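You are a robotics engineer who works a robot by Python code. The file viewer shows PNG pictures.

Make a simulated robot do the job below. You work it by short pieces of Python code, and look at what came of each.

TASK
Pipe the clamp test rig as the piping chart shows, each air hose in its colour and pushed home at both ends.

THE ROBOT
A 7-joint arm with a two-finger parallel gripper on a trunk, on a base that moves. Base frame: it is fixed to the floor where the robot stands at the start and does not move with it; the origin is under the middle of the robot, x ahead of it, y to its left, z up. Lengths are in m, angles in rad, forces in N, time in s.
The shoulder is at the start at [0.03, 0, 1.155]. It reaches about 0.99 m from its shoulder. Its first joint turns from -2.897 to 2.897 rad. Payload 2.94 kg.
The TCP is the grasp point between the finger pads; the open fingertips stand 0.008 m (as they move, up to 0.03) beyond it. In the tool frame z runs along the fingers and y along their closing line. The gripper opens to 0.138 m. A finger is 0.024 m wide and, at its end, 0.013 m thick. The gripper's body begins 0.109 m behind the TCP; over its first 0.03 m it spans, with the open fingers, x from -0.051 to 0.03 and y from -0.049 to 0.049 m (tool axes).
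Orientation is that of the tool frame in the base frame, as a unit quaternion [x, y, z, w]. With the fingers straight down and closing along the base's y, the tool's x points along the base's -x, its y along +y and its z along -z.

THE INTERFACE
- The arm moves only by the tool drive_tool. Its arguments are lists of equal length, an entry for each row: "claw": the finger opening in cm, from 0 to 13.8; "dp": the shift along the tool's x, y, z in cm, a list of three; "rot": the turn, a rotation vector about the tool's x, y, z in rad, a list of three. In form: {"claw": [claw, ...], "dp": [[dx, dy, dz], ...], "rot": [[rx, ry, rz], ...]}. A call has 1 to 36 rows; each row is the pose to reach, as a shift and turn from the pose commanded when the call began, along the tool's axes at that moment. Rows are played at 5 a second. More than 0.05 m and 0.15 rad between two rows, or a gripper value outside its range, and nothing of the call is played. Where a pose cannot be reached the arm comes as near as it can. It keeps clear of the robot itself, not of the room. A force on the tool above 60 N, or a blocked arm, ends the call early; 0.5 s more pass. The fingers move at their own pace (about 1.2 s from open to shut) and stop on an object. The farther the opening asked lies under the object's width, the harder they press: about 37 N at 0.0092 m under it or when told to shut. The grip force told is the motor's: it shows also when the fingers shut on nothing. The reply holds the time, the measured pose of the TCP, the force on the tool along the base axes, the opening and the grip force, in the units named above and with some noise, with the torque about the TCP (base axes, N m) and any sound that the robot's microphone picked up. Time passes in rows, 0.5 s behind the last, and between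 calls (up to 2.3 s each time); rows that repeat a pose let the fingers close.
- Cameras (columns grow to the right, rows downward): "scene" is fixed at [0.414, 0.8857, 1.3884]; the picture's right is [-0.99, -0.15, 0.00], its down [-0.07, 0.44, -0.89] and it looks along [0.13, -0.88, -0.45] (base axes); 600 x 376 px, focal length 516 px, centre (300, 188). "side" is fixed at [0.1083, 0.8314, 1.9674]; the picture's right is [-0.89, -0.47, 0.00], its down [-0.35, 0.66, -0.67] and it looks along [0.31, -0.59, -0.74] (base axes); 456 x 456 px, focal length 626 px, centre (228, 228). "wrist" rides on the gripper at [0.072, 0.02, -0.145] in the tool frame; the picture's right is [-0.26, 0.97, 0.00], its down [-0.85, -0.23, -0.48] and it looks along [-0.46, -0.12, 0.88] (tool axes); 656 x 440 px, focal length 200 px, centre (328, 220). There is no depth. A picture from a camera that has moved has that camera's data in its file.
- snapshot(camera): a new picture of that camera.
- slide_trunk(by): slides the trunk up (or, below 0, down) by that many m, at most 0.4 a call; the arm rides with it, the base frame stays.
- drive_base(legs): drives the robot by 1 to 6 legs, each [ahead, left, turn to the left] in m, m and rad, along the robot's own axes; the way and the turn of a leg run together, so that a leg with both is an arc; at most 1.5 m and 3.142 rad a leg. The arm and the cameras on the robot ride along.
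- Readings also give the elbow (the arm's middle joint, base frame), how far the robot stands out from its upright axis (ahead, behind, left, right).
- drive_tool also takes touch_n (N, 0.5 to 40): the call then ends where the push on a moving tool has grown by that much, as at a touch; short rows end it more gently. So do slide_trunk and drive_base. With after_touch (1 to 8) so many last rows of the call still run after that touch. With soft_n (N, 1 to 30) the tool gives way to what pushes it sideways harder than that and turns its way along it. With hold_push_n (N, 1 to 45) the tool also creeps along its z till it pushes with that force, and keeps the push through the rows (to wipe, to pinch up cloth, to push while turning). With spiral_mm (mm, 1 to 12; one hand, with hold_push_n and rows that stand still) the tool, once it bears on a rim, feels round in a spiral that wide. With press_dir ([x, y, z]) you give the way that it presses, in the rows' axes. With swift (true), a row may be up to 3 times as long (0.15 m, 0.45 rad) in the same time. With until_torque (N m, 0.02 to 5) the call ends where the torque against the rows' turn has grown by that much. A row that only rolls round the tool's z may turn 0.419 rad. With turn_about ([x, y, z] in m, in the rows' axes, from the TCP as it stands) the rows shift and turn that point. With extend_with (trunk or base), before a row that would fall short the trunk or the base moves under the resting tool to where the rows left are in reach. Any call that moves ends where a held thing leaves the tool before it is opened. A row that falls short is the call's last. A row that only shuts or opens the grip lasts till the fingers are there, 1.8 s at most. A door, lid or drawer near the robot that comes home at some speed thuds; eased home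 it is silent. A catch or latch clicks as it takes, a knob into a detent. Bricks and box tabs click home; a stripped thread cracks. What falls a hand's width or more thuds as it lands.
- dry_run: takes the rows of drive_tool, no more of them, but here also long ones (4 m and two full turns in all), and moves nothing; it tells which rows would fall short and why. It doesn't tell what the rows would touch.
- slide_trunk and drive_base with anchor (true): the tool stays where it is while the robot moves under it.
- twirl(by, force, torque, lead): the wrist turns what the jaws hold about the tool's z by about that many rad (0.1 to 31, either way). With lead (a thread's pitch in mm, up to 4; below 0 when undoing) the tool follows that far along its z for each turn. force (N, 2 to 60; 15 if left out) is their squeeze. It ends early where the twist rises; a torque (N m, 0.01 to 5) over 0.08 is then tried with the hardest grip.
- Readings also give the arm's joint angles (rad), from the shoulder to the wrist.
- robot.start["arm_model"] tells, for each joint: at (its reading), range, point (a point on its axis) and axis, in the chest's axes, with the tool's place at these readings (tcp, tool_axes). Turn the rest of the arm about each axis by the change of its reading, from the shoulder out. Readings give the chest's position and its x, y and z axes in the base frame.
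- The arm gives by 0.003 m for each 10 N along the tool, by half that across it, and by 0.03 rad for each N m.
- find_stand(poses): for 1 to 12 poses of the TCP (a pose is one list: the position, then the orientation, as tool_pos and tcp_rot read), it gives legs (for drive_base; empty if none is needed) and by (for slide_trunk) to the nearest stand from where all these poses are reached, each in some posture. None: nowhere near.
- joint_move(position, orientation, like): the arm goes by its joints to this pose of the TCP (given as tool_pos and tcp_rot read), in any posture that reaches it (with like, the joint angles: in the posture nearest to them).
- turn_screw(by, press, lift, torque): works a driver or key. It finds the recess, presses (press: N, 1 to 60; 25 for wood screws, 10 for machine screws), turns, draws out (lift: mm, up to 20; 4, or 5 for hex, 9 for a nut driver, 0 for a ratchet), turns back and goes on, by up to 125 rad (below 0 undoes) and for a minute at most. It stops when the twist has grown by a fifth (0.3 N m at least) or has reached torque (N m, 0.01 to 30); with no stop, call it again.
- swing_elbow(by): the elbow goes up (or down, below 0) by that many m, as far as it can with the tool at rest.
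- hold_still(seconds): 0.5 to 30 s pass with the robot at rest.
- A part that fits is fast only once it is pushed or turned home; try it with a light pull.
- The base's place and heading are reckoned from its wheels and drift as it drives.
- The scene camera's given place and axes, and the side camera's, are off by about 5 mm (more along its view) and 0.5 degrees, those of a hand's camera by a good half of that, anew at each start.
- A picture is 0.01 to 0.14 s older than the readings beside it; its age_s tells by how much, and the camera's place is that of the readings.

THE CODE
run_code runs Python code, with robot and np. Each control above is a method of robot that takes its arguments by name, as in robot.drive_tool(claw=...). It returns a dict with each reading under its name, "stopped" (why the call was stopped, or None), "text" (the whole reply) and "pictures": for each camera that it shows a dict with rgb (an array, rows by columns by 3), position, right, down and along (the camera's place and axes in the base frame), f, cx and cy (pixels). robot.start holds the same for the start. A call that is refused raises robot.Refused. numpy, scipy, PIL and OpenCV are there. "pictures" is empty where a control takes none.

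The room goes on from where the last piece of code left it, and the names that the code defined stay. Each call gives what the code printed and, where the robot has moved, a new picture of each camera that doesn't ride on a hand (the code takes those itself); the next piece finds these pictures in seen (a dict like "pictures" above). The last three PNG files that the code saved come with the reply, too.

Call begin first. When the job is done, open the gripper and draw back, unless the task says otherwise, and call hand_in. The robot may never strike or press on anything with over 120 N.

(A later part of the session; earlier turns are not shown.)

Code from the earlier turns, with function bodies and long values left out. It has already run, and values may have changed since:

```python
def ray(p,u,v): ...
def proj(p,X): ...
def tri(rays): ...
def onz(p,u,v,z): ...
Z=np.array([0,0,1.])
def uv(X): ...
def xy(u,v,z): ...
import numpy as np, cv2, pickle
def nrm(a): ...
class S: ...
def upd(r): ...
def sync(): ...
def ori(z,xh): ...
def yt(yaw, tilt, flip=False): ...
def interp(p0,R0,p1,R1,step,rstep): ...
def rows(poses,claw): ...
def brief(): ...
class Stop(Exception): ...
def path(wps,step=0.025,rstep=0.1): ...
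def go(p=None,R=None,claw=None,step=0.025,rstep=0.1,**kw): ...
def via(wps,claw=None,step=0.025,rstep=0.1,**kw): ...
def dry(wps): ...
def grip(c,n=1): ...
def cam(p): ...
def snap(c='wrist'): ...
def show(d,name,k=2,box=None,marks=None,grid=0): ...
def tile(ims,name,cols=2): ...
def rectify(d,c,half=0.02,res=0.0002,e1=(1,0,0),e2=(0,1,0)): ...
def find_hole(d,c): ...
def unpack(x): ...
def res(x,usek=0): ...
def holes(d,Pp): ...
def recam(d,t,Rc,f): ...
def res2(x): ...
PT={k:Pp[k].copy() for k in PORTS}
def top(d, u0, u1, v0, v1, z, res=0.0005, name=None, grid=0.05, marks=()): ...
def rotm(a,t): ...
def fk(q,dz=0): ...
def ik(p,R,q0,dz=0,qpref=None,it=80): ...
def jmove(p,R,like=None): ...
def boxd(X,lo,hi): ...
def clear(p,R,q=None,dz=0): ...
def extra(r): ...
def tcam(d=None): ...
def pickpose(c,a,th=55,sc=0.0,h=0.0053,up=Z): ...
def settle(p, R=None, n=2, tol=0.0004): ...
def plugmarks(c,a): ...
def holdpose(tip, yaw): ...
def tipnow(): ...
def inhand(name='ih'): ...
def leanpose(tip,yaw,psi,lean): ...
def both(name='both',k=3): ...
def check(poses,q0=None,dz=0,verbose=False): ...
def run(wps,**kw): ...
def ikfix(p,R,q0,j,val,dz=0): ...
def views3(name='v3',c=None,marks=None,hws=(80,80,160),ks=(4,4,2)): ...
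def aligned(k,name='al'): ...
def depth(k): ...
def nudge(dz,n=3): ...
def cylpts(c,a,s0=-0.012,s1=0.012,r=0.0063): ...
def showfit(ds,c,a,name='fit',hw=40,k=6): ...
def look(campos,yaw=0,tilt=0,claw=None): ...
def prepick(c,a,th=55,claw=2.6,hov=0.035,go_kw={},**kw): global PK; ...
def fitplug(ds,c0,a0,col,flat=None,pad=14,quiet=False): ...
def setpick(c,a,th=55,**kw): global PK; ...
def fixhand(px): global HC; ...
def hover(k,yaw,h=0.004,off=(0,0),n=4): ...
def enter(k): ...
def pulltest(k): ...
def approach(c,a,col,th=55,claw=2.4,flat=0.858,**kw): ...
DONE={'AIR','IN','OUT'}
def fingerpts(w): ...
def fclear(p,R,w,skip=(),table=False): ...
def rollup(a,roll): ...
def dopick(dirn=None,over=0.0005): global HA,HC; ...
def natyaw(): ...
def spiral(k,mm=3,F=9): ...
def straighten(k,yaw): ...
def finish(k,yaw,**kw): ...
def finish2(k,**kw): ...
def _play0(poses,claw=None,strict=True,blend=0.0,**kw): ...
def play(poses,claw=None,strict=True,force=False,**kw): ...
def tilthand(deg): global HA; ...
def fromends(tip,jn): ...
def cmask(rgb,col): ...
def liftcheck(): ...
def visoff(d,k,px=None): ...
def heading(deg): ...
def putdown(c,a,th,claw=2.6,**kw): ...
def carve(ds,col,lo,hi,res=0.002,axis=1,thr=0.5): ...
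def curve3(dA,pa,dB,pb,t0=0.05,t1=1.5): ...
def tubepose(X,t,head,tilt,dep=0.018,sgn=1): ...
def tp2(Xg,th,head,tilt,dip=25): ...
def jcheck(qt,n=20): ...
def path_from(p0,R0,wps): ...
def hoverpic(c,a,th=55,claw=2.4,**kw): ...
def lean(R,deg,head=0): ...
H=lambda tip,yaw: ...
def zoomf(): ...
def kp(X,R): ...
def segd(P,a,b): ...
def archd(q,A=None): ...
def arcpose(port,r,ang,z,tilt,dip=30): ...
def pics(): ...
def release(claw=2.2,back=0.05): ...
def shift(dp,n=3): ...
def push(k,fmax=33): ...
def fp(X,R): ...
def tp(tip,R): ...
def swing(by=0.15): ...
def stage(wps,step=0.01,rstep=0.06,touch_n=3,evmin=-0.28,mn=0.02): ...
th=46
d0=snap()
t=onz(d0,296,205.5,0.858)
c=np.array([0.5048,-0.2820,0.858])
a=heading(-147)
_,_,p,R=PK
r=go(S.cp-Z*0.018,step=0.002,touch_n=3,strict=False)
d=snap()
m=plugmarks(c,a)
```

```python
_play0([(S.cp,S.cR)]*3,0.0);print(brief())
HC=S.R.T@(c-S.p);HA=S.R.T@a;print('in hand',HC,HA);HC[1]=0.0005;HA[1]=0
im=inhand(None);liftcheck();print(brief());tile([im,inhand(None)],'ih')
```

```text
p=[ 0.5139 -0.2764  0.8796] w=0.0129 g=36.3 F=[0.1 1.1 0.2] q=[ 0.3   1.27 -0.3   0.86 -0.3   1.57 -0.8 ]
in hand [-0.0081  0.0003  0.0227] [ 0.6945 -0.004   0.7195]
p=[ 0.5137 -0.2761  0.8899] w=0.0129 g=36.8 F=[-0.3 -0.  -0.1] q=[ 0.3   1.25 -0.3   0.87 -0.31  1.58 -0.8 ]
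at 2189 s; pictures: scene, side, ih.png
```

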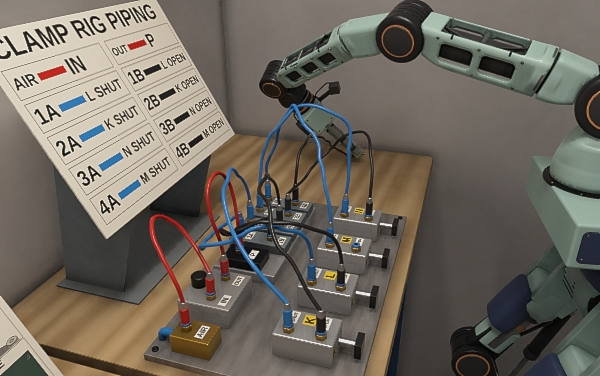

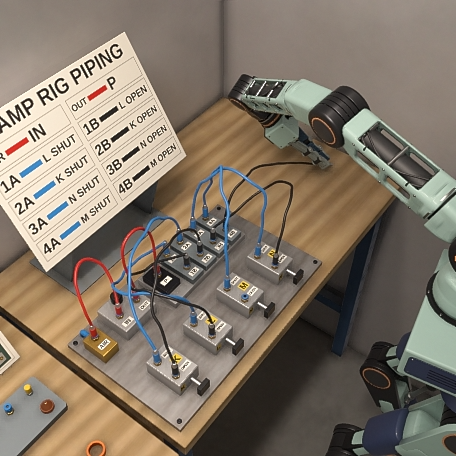

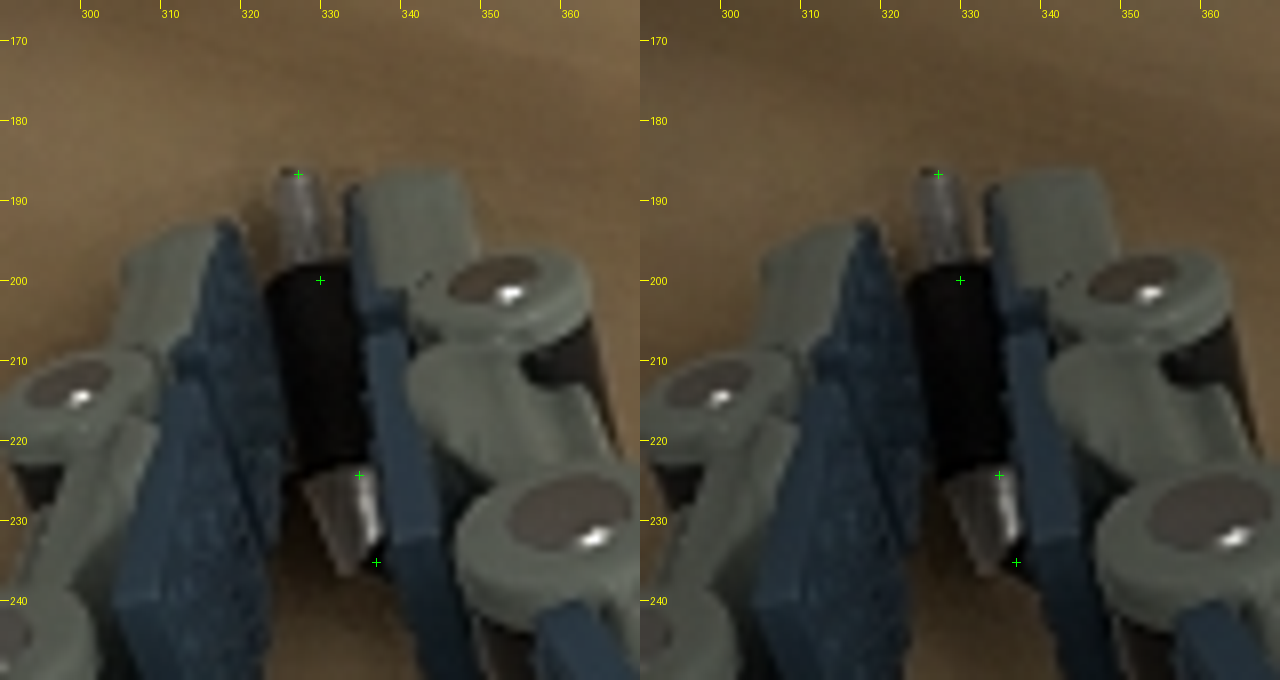

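```python
fixhand((327.0,187.3))
W=[tp((0.47,-0.245,0.93),yt(35,-30)),tp((0.41,-0.18,1.02),yt(35,-5)),tp((0.36,-0.09,1.08),yt(25,3)),tp((0.335,0.04,1.09),yt(0,3)),tp((0.35,0.16,1.04),yt(-25,18)),H((0.39,0.20,0.97),-35),H(PT['MO'],-35)]
q=S.q
for wp in W:
    q,e=ik(wp[0],wp[1],q,0);ps=fk(q)[2];print(np.round(q,2),round(e,4),np.round(ps[3],2),np.round(ps[5],2),archd(q))
stage(W[:2],step=0.01)
ims=pics()
stage(W[2:3],step=0.01)
tile(ims+pics(),'b1',2);show(snap(),'w',2)
```

```text
HC [-0.0085  0.0001  0.0225]
[ 0.28  0.83 -0.25  1.34 -0.24  1.32 -0.83] 0.0 [ 0.32 -0.04  1.36] [ 0.61 -0.15  1.2 ] [0.237 0.244 0.262]
[ 0.39  0.26 -0.18  1.85 -0.03  1.08 -1.  ] 0.0 [ 0.15 -0.03  1.48] [ 0.44 -0.16  1.33] [0.338 0.27  0.266]
[ 0.3  -0.08 -0.15  2.07  0.03  1.12 -0.74] 0.0 [0.03 0.   1.5 ] [ 0.35 -0.09  1.39] [0.377 0.266 0.227]
[ 0.19 -0.2   0.12  2.15  0.02  1.14  0.08] 0.0 [-0.01  0.01  1.5 ] [0.33 0.04 1.4 ] [0.361 0.236 0.17 ]
[ 0.17 -0.14  0.64  2.26 -0.25  0.86  1.21] 0.0 [0.01 0.03 1.5 ] [0.27 0.2  1.34] [0.348 0.203 0.112]
[-0.12  0.44  0.86  2.24 -1.21  1.24  2.55] 0.0 [0.19 0.08 1.46] [0.22 0.32 1.2 ] [0.331 0.179 0.064]
[-0.19  0.62  0.78  2.22 -1.35  1.25  2.69] 0.0 [0.24 0.11 1.42] [0.23 0.33 1.15] [0.302 0.152 0.078]
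chk {} err 0.0 minJ6 1.08 minJ2 0.26 lim 0.51 elbow v -0.05 q [ 0.39  0.26 -0.18  1.85 -0.03  1.08 -1.  ]
p=[ 0.4212 -0.1726  1.0597] w=0.0129 g=36.6 F=[ 0.1 -0.1 -0.4] q=[ 0.38  0.26 -0.18  1.85 -0.03  1.09 -1.  ] None [ 0.15 -0.03  1.48]
chk {} err 0.0 minJ6 1.08 minJ2 -0.09 lim 0.5 elbow v -0.02 q [ 0.31 -0.09 -0.14  2.07  0.03  1.12 -0.74]
p=[ 0.3662 -0.0879  1.1214] w=0.0129 g=36.7 F=[ 0.1  0.6 -0.3] q=[ 0.31 -0.09 -0.13  2.06  0.02  1.12 -0.74] None [0.03 0.   1.5 ]
at 2203 s; pictures: scene, side, b1.png, w.png
```

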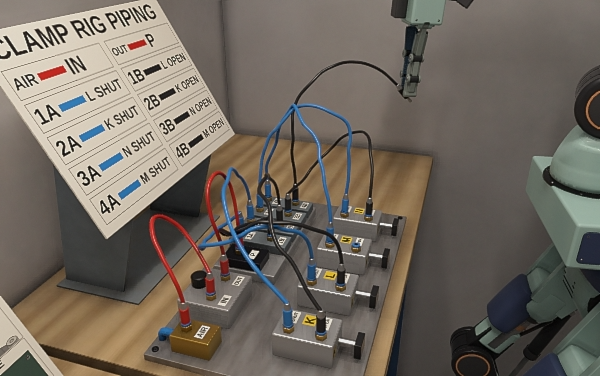

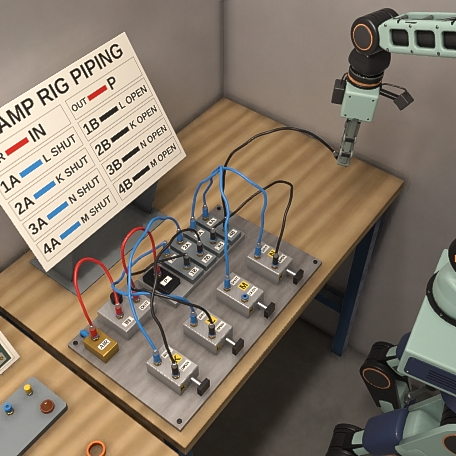

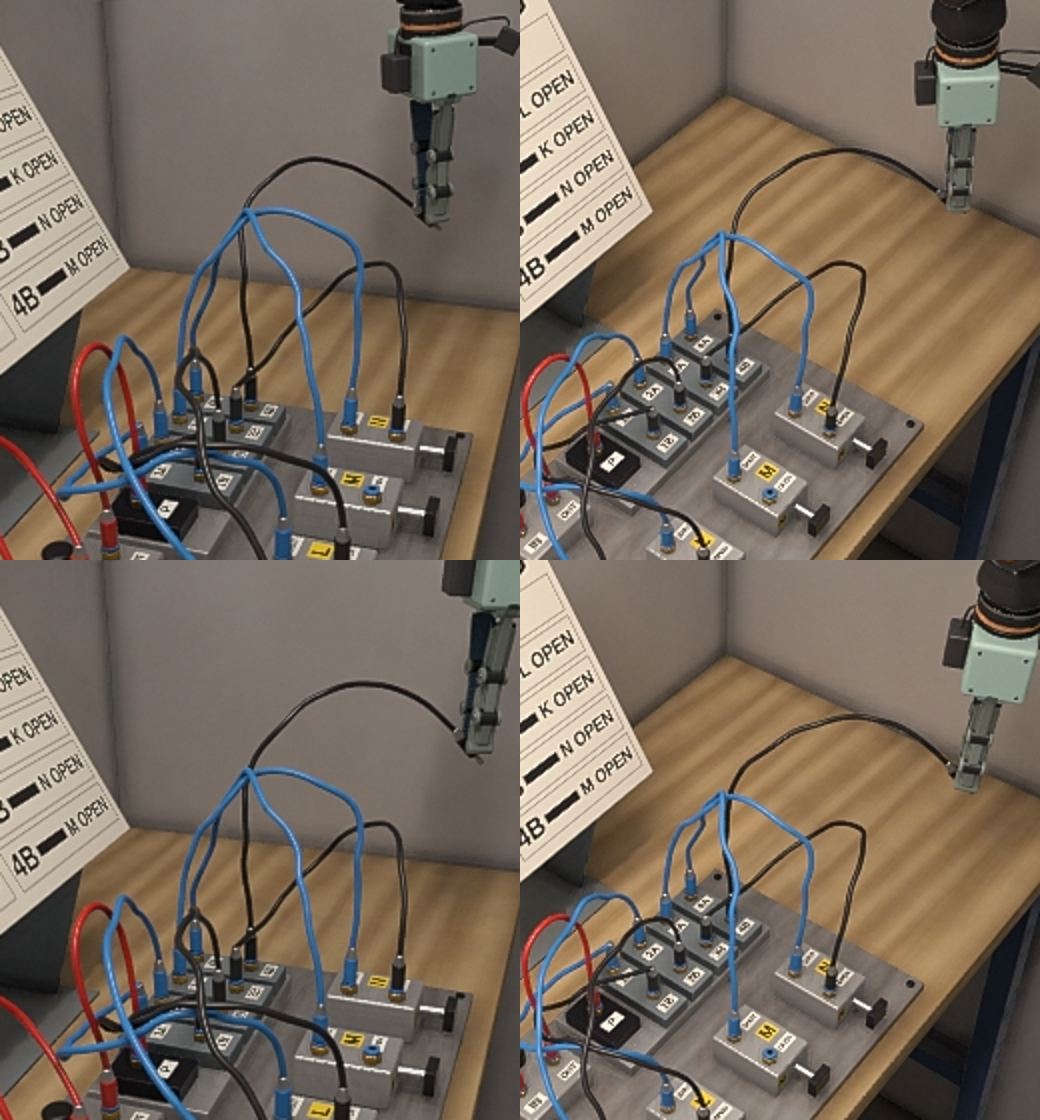

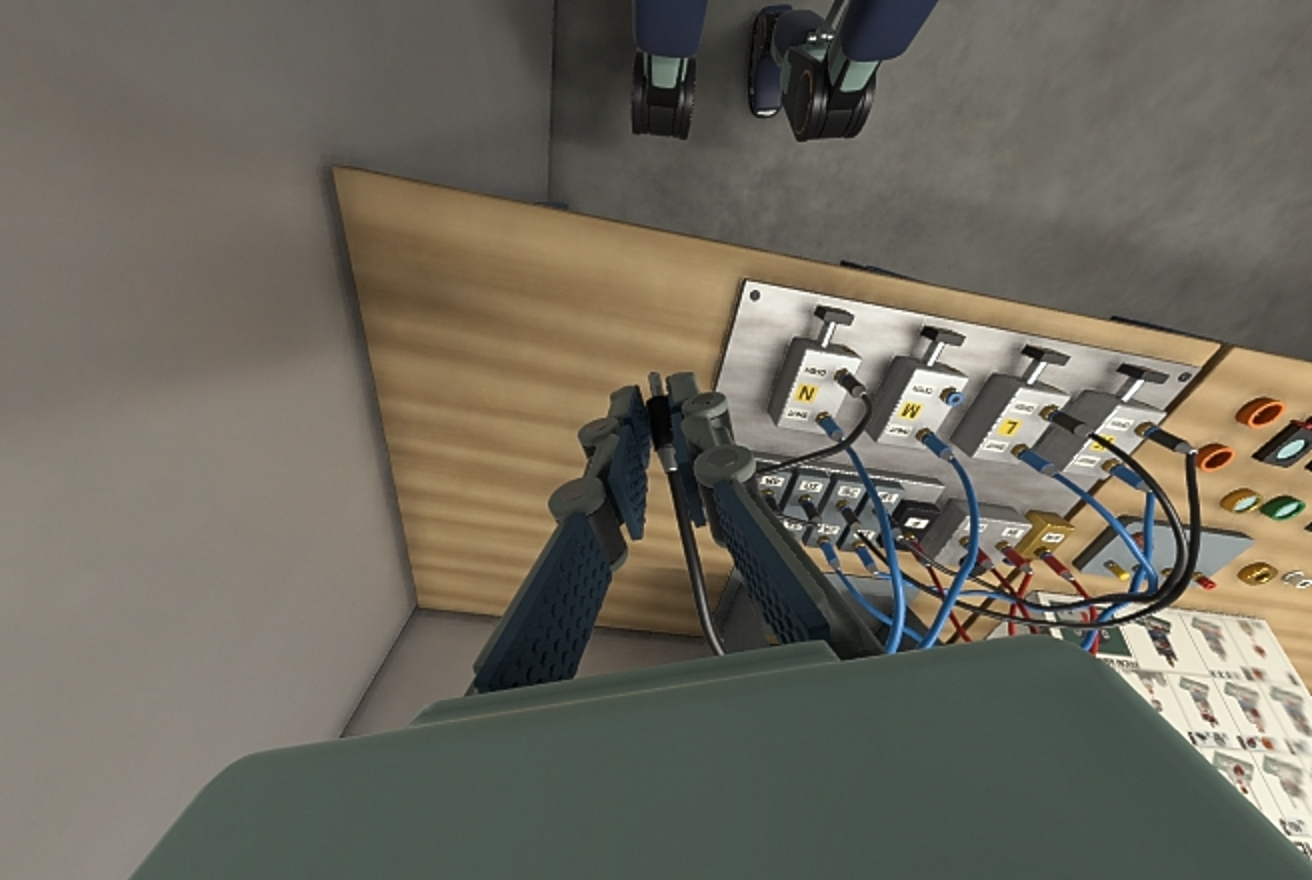

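```python
stage([tp((0.34,0.04,1.09),yt(0,0))],step=0.01)
ims=pics()
stage([tp((0.355,0.16,1.05),yt(-25,12))],step=0.008,touch_n=2.5)
tile(ims+pics(),'b1',2);show(snap(),'w',2)
```

```text
chk {} err 0.0 minJ6 1.13 minJ2 -0.14 lim 0.46 elbow v 0.0 q [ 0.19 -0.14  0.12  2.09  0.02  1.19  0.08]
  >> stopped in row 4: the arm was blocked (arm near the robot's body); the commanded pose is now the measured one
p=[ 0.3631 -0.0597  1.1228] w=0.0129 g=37.0 F=[-0.   0.2  0. ] q=[-0.35 -0.14 -0.66  2.08 -0.07  1.13 -0.47] stopped in row 4: the arm was blocked (arm near the robot's body); the commanded pose is now the measured one [ 0.02 -0.03  1.5 ]
Traceback (most recent call last):
  File "code266", line 1, in <module>
    stage([tp((0.34,0.04,1.09),yt(0,0))],step=0.01)
    ~~~~~^^^^^^^^^^^^^^^^^^^^^^^^^^^^^^^^^^^^^^^^^^
  File "code223", line 7, in stage
    if r['stopped']: raise Stop(r['stopped'])
                     ^^^^^^^^^^^^^^^^^^^^^^^^
Stop: stopped in row 4: the arm was blocked (arm near the robot's body); the commanded pose is now the measured one
at 2206 s; pictures: scene, side
```

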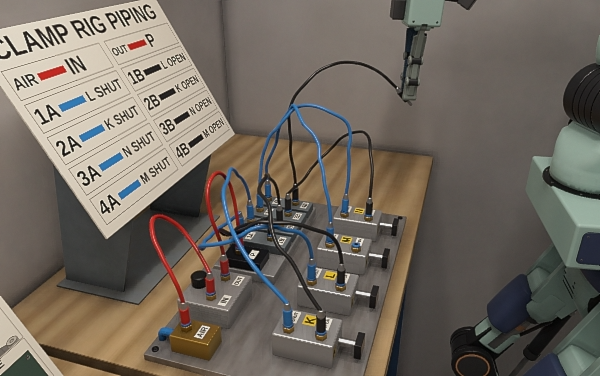

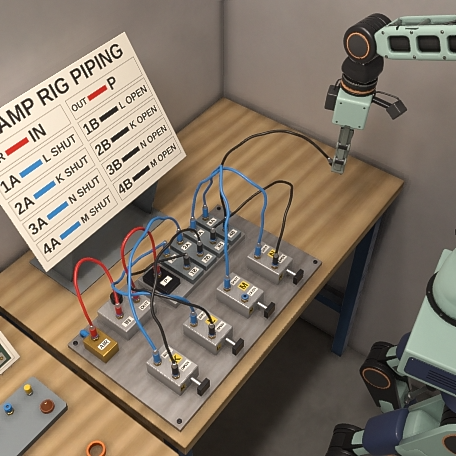

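```python
sync()
W=[tp((0.355,-0.04,1.08),yt(15,-20)),tp((0.345,0.08,1.07),yt(-10,-22)),tp((0.355,0.19,1.04),yt(-35,-5)),tp((0.37,0.215,1.0),yt(-42,22)),H((0.39,0.21,0.96),-40),H(PT['MO'],-38)]
q=S.q
for wp in W:
    q,e=ik(wp[0],wp[1],q,0);ps=fk(q)[2];print(np.round(q,2),round(e,4),np.round(ps[3],2),np.round(ps[5],2),archd(q))
check(path(W),verbose=True)
P=path(W,step=0.04,rstep=0.14);print(len(P))
try:
    r=robot.dry_run(**rows(P[:36],0.0));print(r['text'][:600])
except Exception as e: print(e)
```

```text
[-0.36  0.24 -0.65  1.8   0.01  1.47 -0.4 ] 0.0 [0.14 0.04 1.48] [ 0.47 -0.01  1.37] [0.287 0.19  0.18 ]
[-0.49  0.27 -0.63  1.81  0.23  1.5   0.12] 0.0 [0.14 0.06 1.48] [0.47 0.06 1.36] [0.26  0.154 0.13 ]
[-0.8   0.11 -0.57  1.99  0.15  1.1   0.93] 0.0 [0.09 0.05 1.49] [0.39 0.17 1.35] [0.292 0.165 0.101]
[-1.1   0.18 -0.47  2.1  -0.39  0.9   1.78] 0.0 [0.07 0.09 1.49] [0.29 0.29 1.29] [0.33  0.184 0.085]
[-1.3   0.42 -0.48  2.16 -0.77  0.89  2.29] 0.0 [0.07 0.18 1.46] [0.23 0.35 1.19] [0.33  0.177 0.066]
[-1.28  0.54 -0.49  2.18 -0.82  0.75  2.36] 0.0 [0.07 0.21 1.43] [0.23 0.34 1.15] [0.301 0.151 0.077]
chk {'rig': 0.046} err 0.0 minJ6 0.74 minJ2 -0.07 lim 0.39 elbow v -0.01 q [-1.3   0.54 -0.51  2.18 -0.81  0.74  2.35]
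20
every row is in reach
at 2206 s; pictures: scene, side
```

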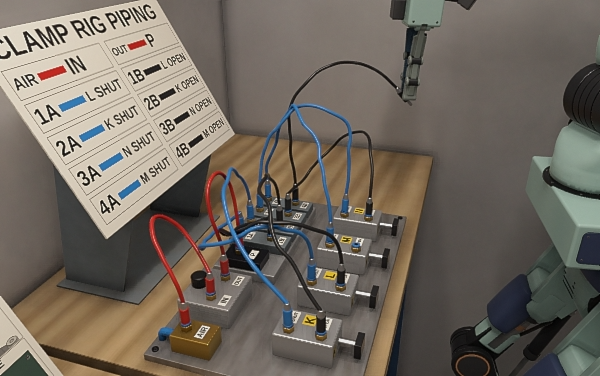

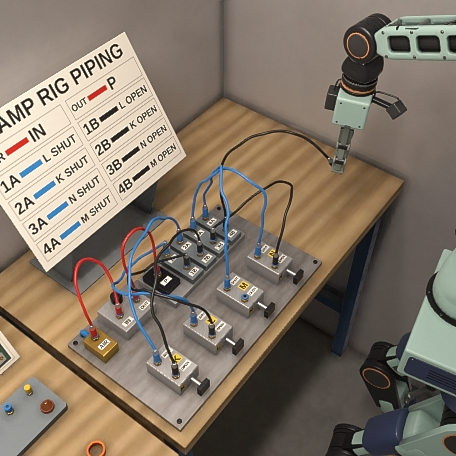

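```python
stage(W[:2],step=0.01,rstep=0.05)
ims=pics()
stage(W[2:3],step=0.008,rstep=0.05,touch_n=2.5)
tile(ims+pics(),'b1',2);show(snap(),'w',2)
```

```text
chk {} err 0.0 minJ6 1.19 minJ2 -0.07 lim 0.51 elbow v -0.01 q [-0.49  0.27 -0.62  1.81  0.22  1.5   0.13]
p=[0.3674 0.0759 1.1057] w=0.0129 g=37.1 F=[ 0.4 -0.7 -0.3] q=[-0.46  0.26 -0.59  1.81  0.22  1.5   0.13] None [0.14 0.06 1.48]
chk {} err 0.0 minJ6 1.1 minJ2 0.11 lim 0.57 elbow v 0.05 q [-0.76  0.11 -0.52  1.99  0.15  1.1   0.94]
p=[0.3646 0.1812 1.0803] w=0.0129 g=36.9 F=[-0.   0.9 -1. ] q=[-0.74  0.11 -0.5   1.99  0.14  1.11  0.94] None [0.08 0.05 1.5 ]
at 2218 s; pictures: scene, side, b1.png, w.png
```

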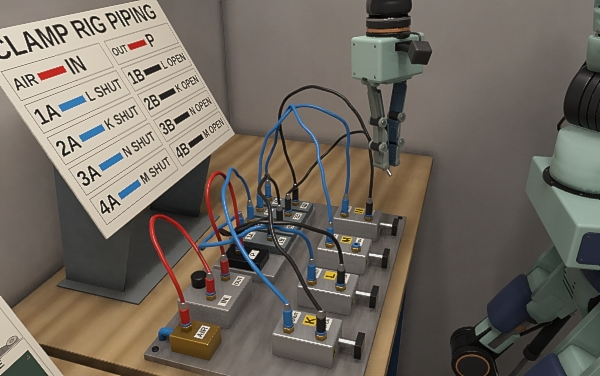

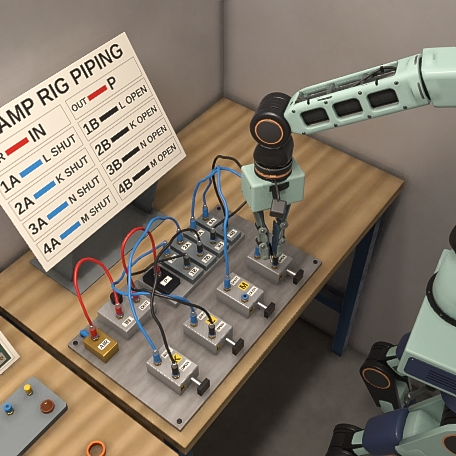

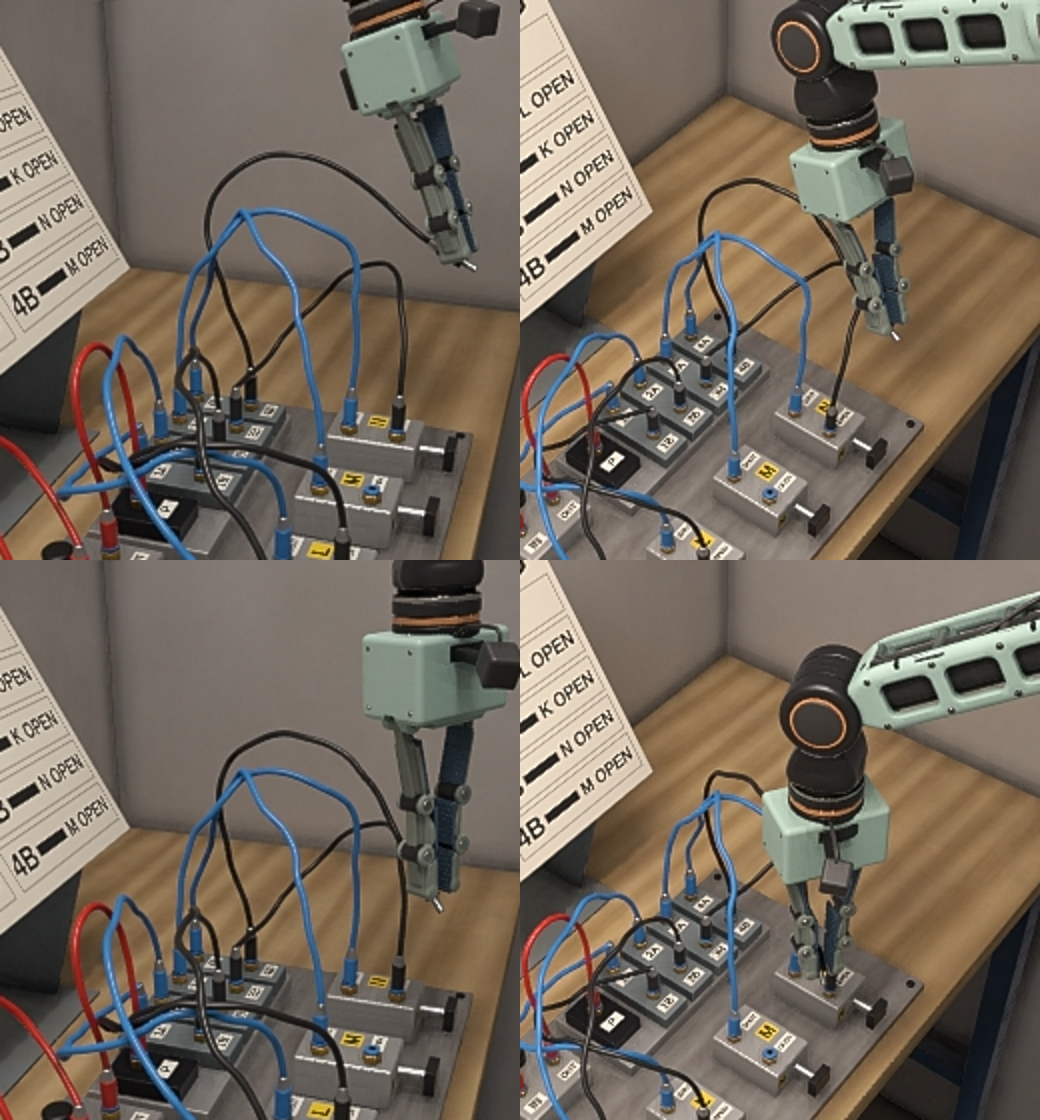

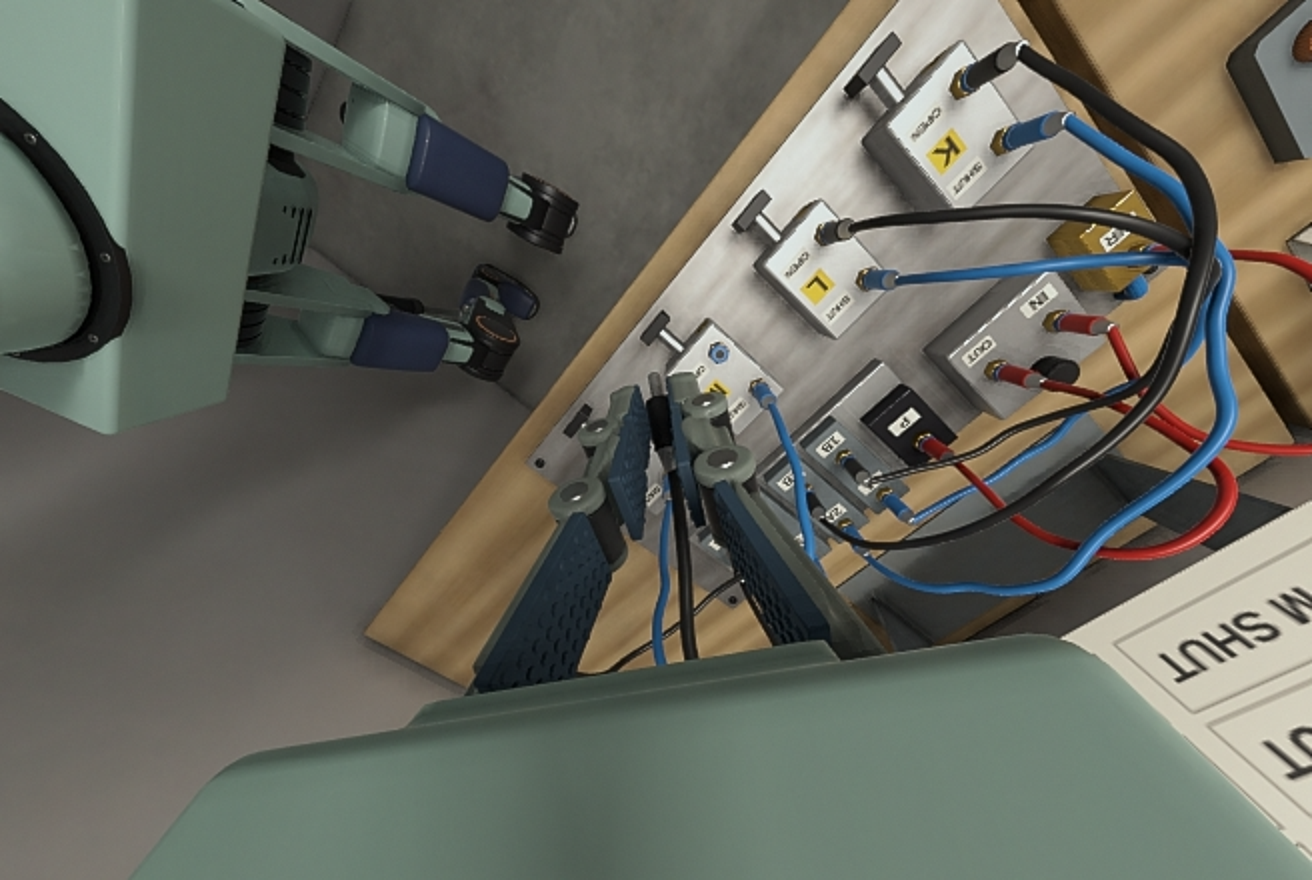

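```python
stage([tp((0.36,0.195,1.0),yt(-42,22))],step=0.006,rstep=0.05,touch_n=2.5)
ims=pics()
stage([H((0.385,0.20,0.955),-40)],step=0.006,rstep=0.05,touch_n=2.5)
tile(ims+pics(),'b1',2);show(snap(),'w',2)
```

```text
chk {} err 0.0 minJ6 0.9 minJ2 0.07 lim 0.4 elbow v 0.05 q [-1.02  0.11 -0.39  2.17 -0.44  0.9   1.81]
p=[0.3537 0.1992 1.0426] w=0.0129 g=36.9 F=[-0.8  0.3 -1.3] q=[-1.01  0.11 -0.38  2.17 -0.44  0.9   1.81] None [0.07 0.06 1.49]
chk {} err 0.0 minJ6 0.88 minJ2 0.17 lim 0.36 elbow v 0.09 q [-1.21  0.4  -0.37  2.2  -0.83  0.9   2.35]
p=[0.3669 0.2142 0.9922] w=0.0129 g=36.2 F=[0.1 0.2 0.8] q=[-1.27  0.4  -0.44  2.19 -0.8   0.88  2.33] None [0.07 0.17 1.46]
at 2223 s; pictures: scene, side, b1.png, w.png
```

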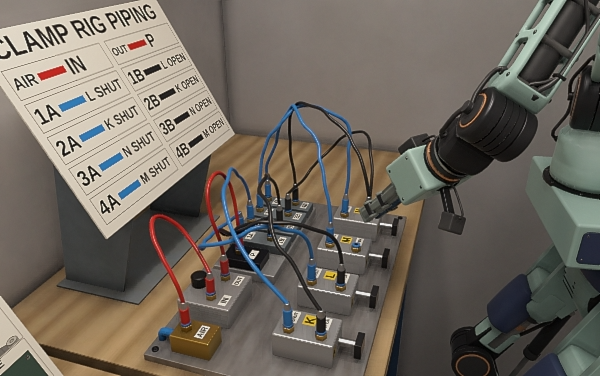

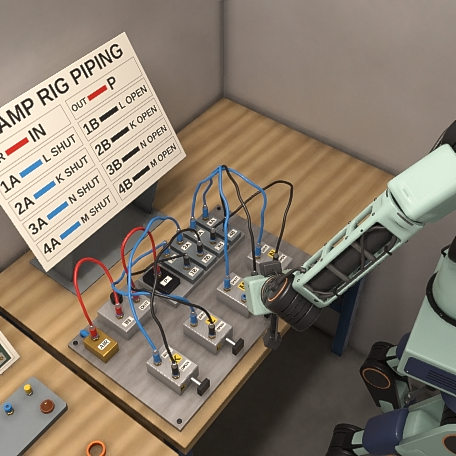

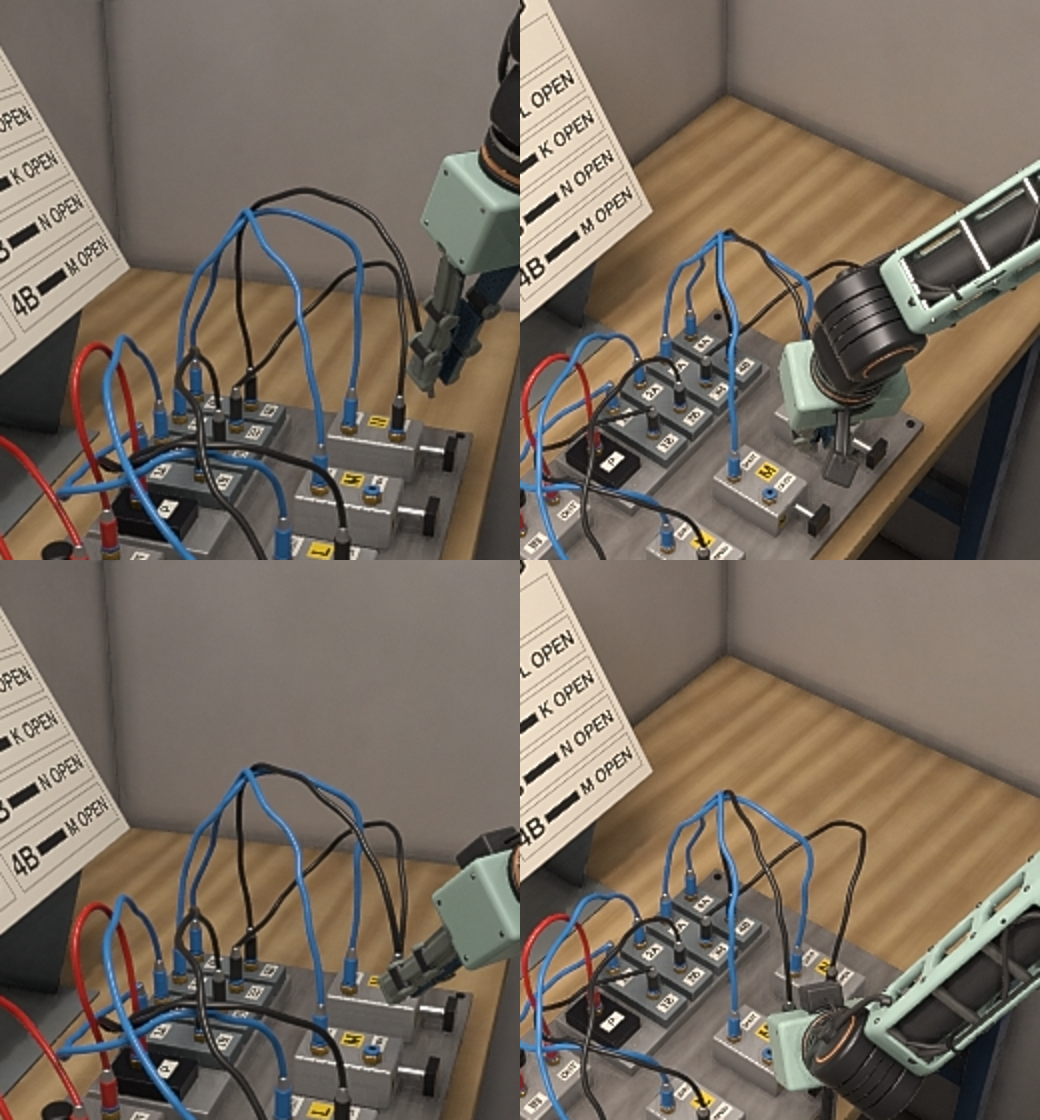

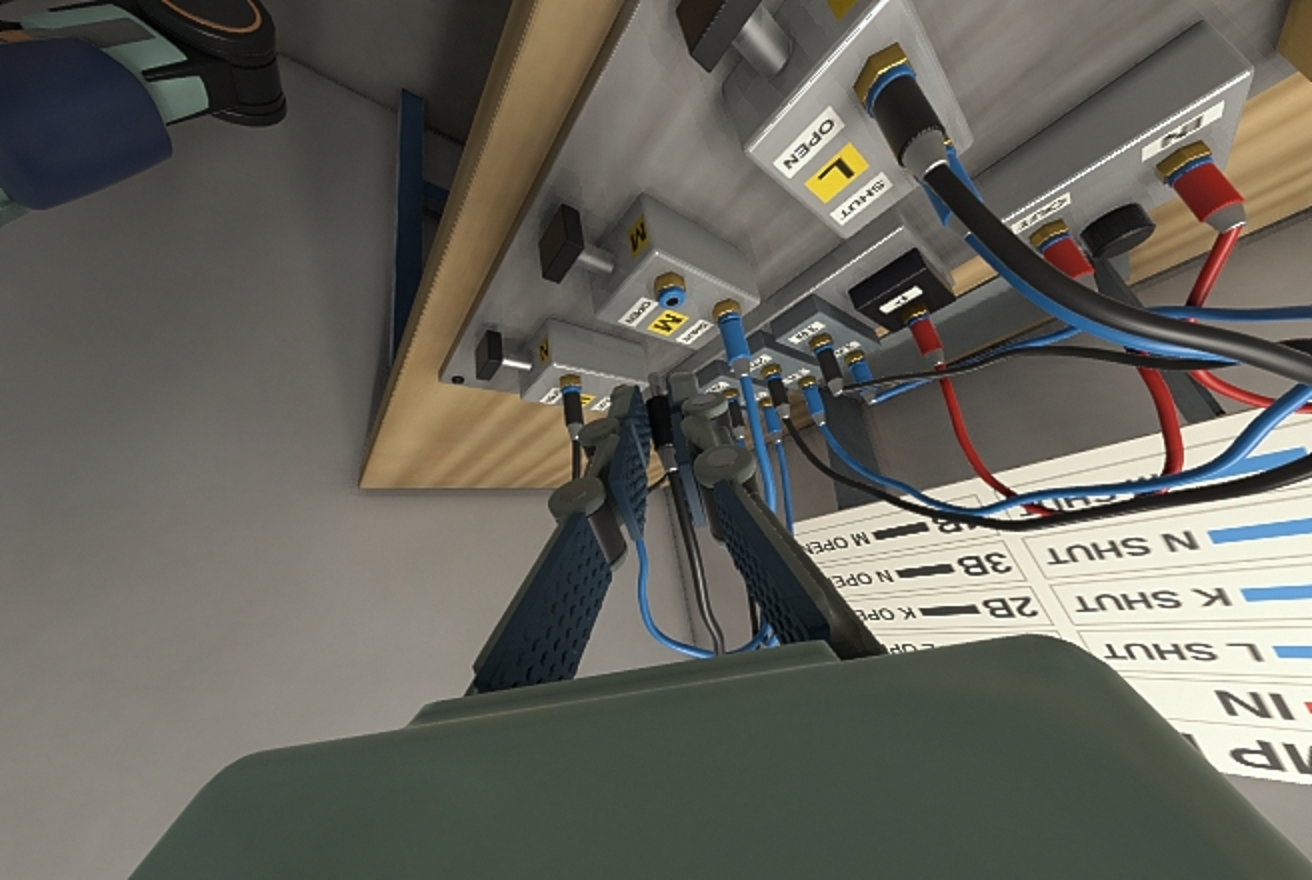

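```python
yaw=-35
print(fclear(*H(PT['MO']-[0,0,0.015],yaw),0.022,skip=('MO',)))
stage([H(PT['MO']+[-0.008,-0.003,0.02],yaw),H(PT['MO']+[0,0,0.01],yaw)],step=0.004,rstep=0.04,touch_n=2.5,mn=0.0)
hover('MO',yaw,h=0.006);d=aligned('MO');e=visoff(d,'MO');show(d,'w',2);both('b1',2)
```

```text
(0.0093, 12, 0.9098)
chk {'rig': 0.056} err 0.0 minJ6 0.75 minJ2 0.44 lim 0.33 elbow v 0.18 q [-1.26  0.48 -0.45  2.22 -0.9   0.75  2.37]
p=[0.3817 0.2205 0.9618] w=0.0129 g=37.3 F=[ 0.1  0.5 -0.8] q=[-1.26  0.48 -0.45  2.21 -0.89  0.76  2.37] None [0.07 0.19 1.44]
hover tip-port [-0.2 -0.1  6.3] mm axis [0.1 0.2] F=[-0.6 -0.9 -0.6]
hole contrast 62.5
vis offset mm [-0.8 -0.4]
at 2228 s; pictures: scene, side, al.png, w.png, b1.png
```

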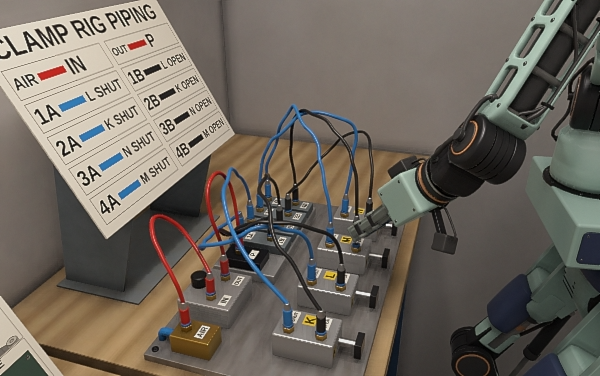

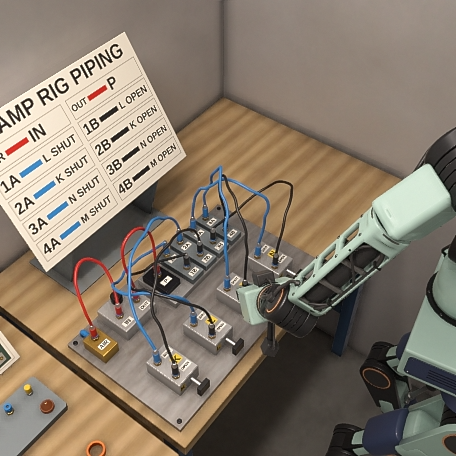

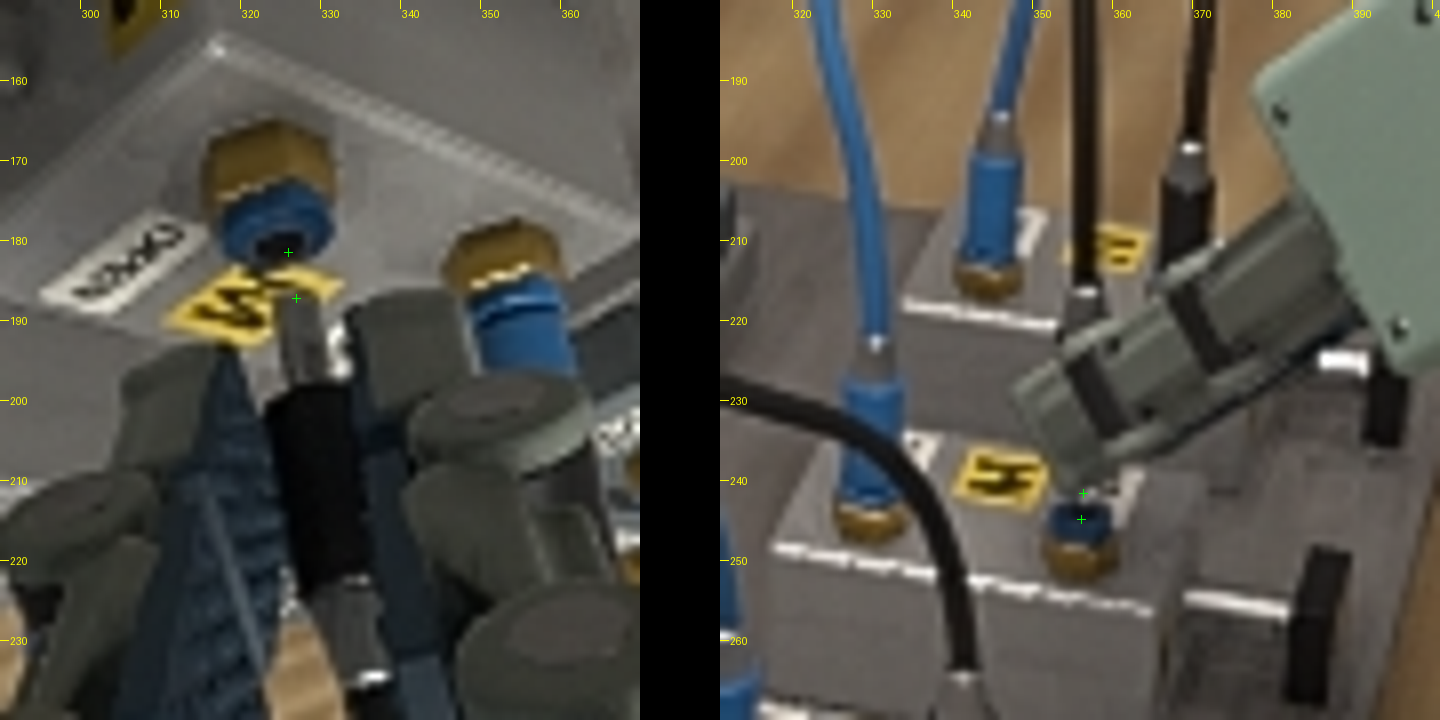

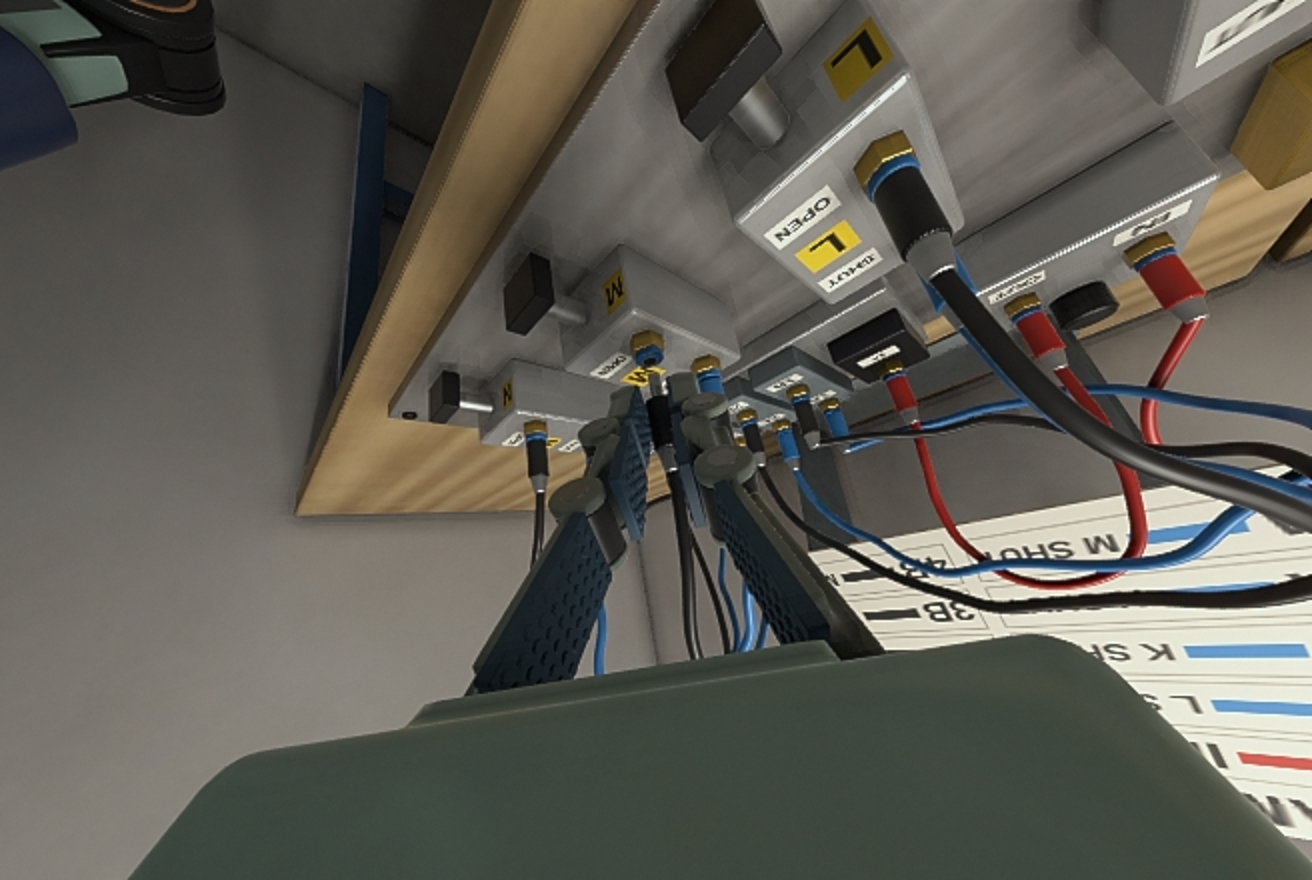

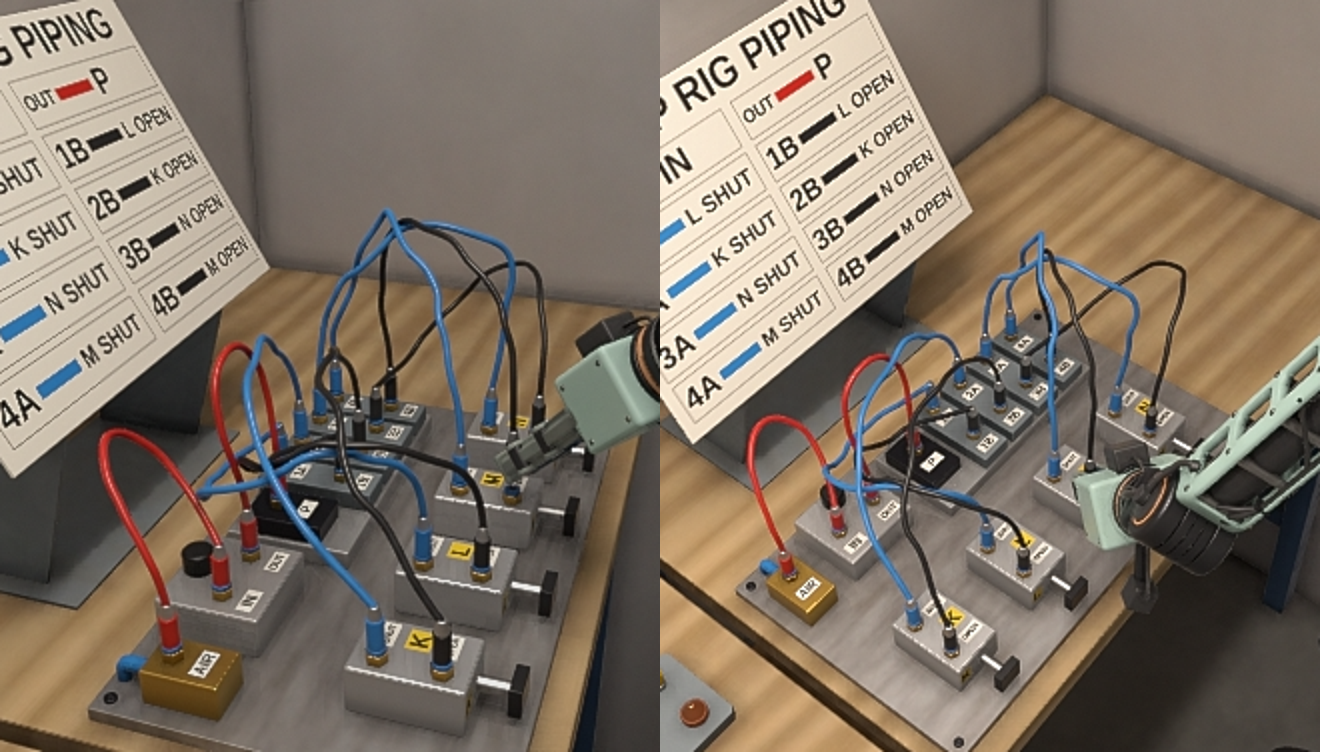

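```python
hover('MO',yaw,off=(-0.0006,-0.0005)); ok=finish('MO',yaw,claw=2.2,back=0.04); print(ok,brief(),len(DONE))
d=snap();show(d,'w',2);both('b1',2)
```

```text
hover tip-port [ 0.2 -0.8  3.9] mm axis [0.  0.1] F=[-0.2 -0.3  0.6]
enter tip-port [ 0.7  0.3 -1.8] mm axis [-0.1  0.2] F=[0.6 1.4 0.1]
ON RIM
spiral tip-port [  0.1   0.6 -10.2] mm axis [ 1.1 -1.5] F=[-2.3 -0.1  3.4] the tool went since the first touch: [0.0, 0.0006, -0.0062] | stopped in row 3: it sank and bears again, or is held from two sides; the commanded pose is now the measured one stopped in row 3: it sank and bears again, or is held from two sides; the commanded pose is now the measured one
straight tip-port [ 0.3  0.4 -9.6] mm axis [ 0.1 -0.2] F=[-4.9 -1.9  2.9]
   tip-port [  0.2   0.2 -14.2] mm axis [ 0.5 -0.4] F=[-2.3 -1.4 13.8] [-2.3 -1.4 13. ] heard: snap
bottom tip-port [  0.2   0.9 -14.4] mm axis [ 1.1 -0.5] F=[-1.5 -0.1 21.3] SNAP
pull [-0.85, 1.01, -7.08] moved -0.1 
reseat tip-port [  0.    0.6 -14.6] mm axis [ 0.8 -0.5] F=[-4.7  0.7 16. ] 
MO done
True p=[0.3603 0.2369 0.9645] w=0.0214 g=0.1 F=[-0.4 -0.3  0.2] q=[-1.3   0.48 -0.42  2.2  -0.85  0.81  2.38] 20
at 2255 s; pictures: scene, side, w.png, b1.png
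```

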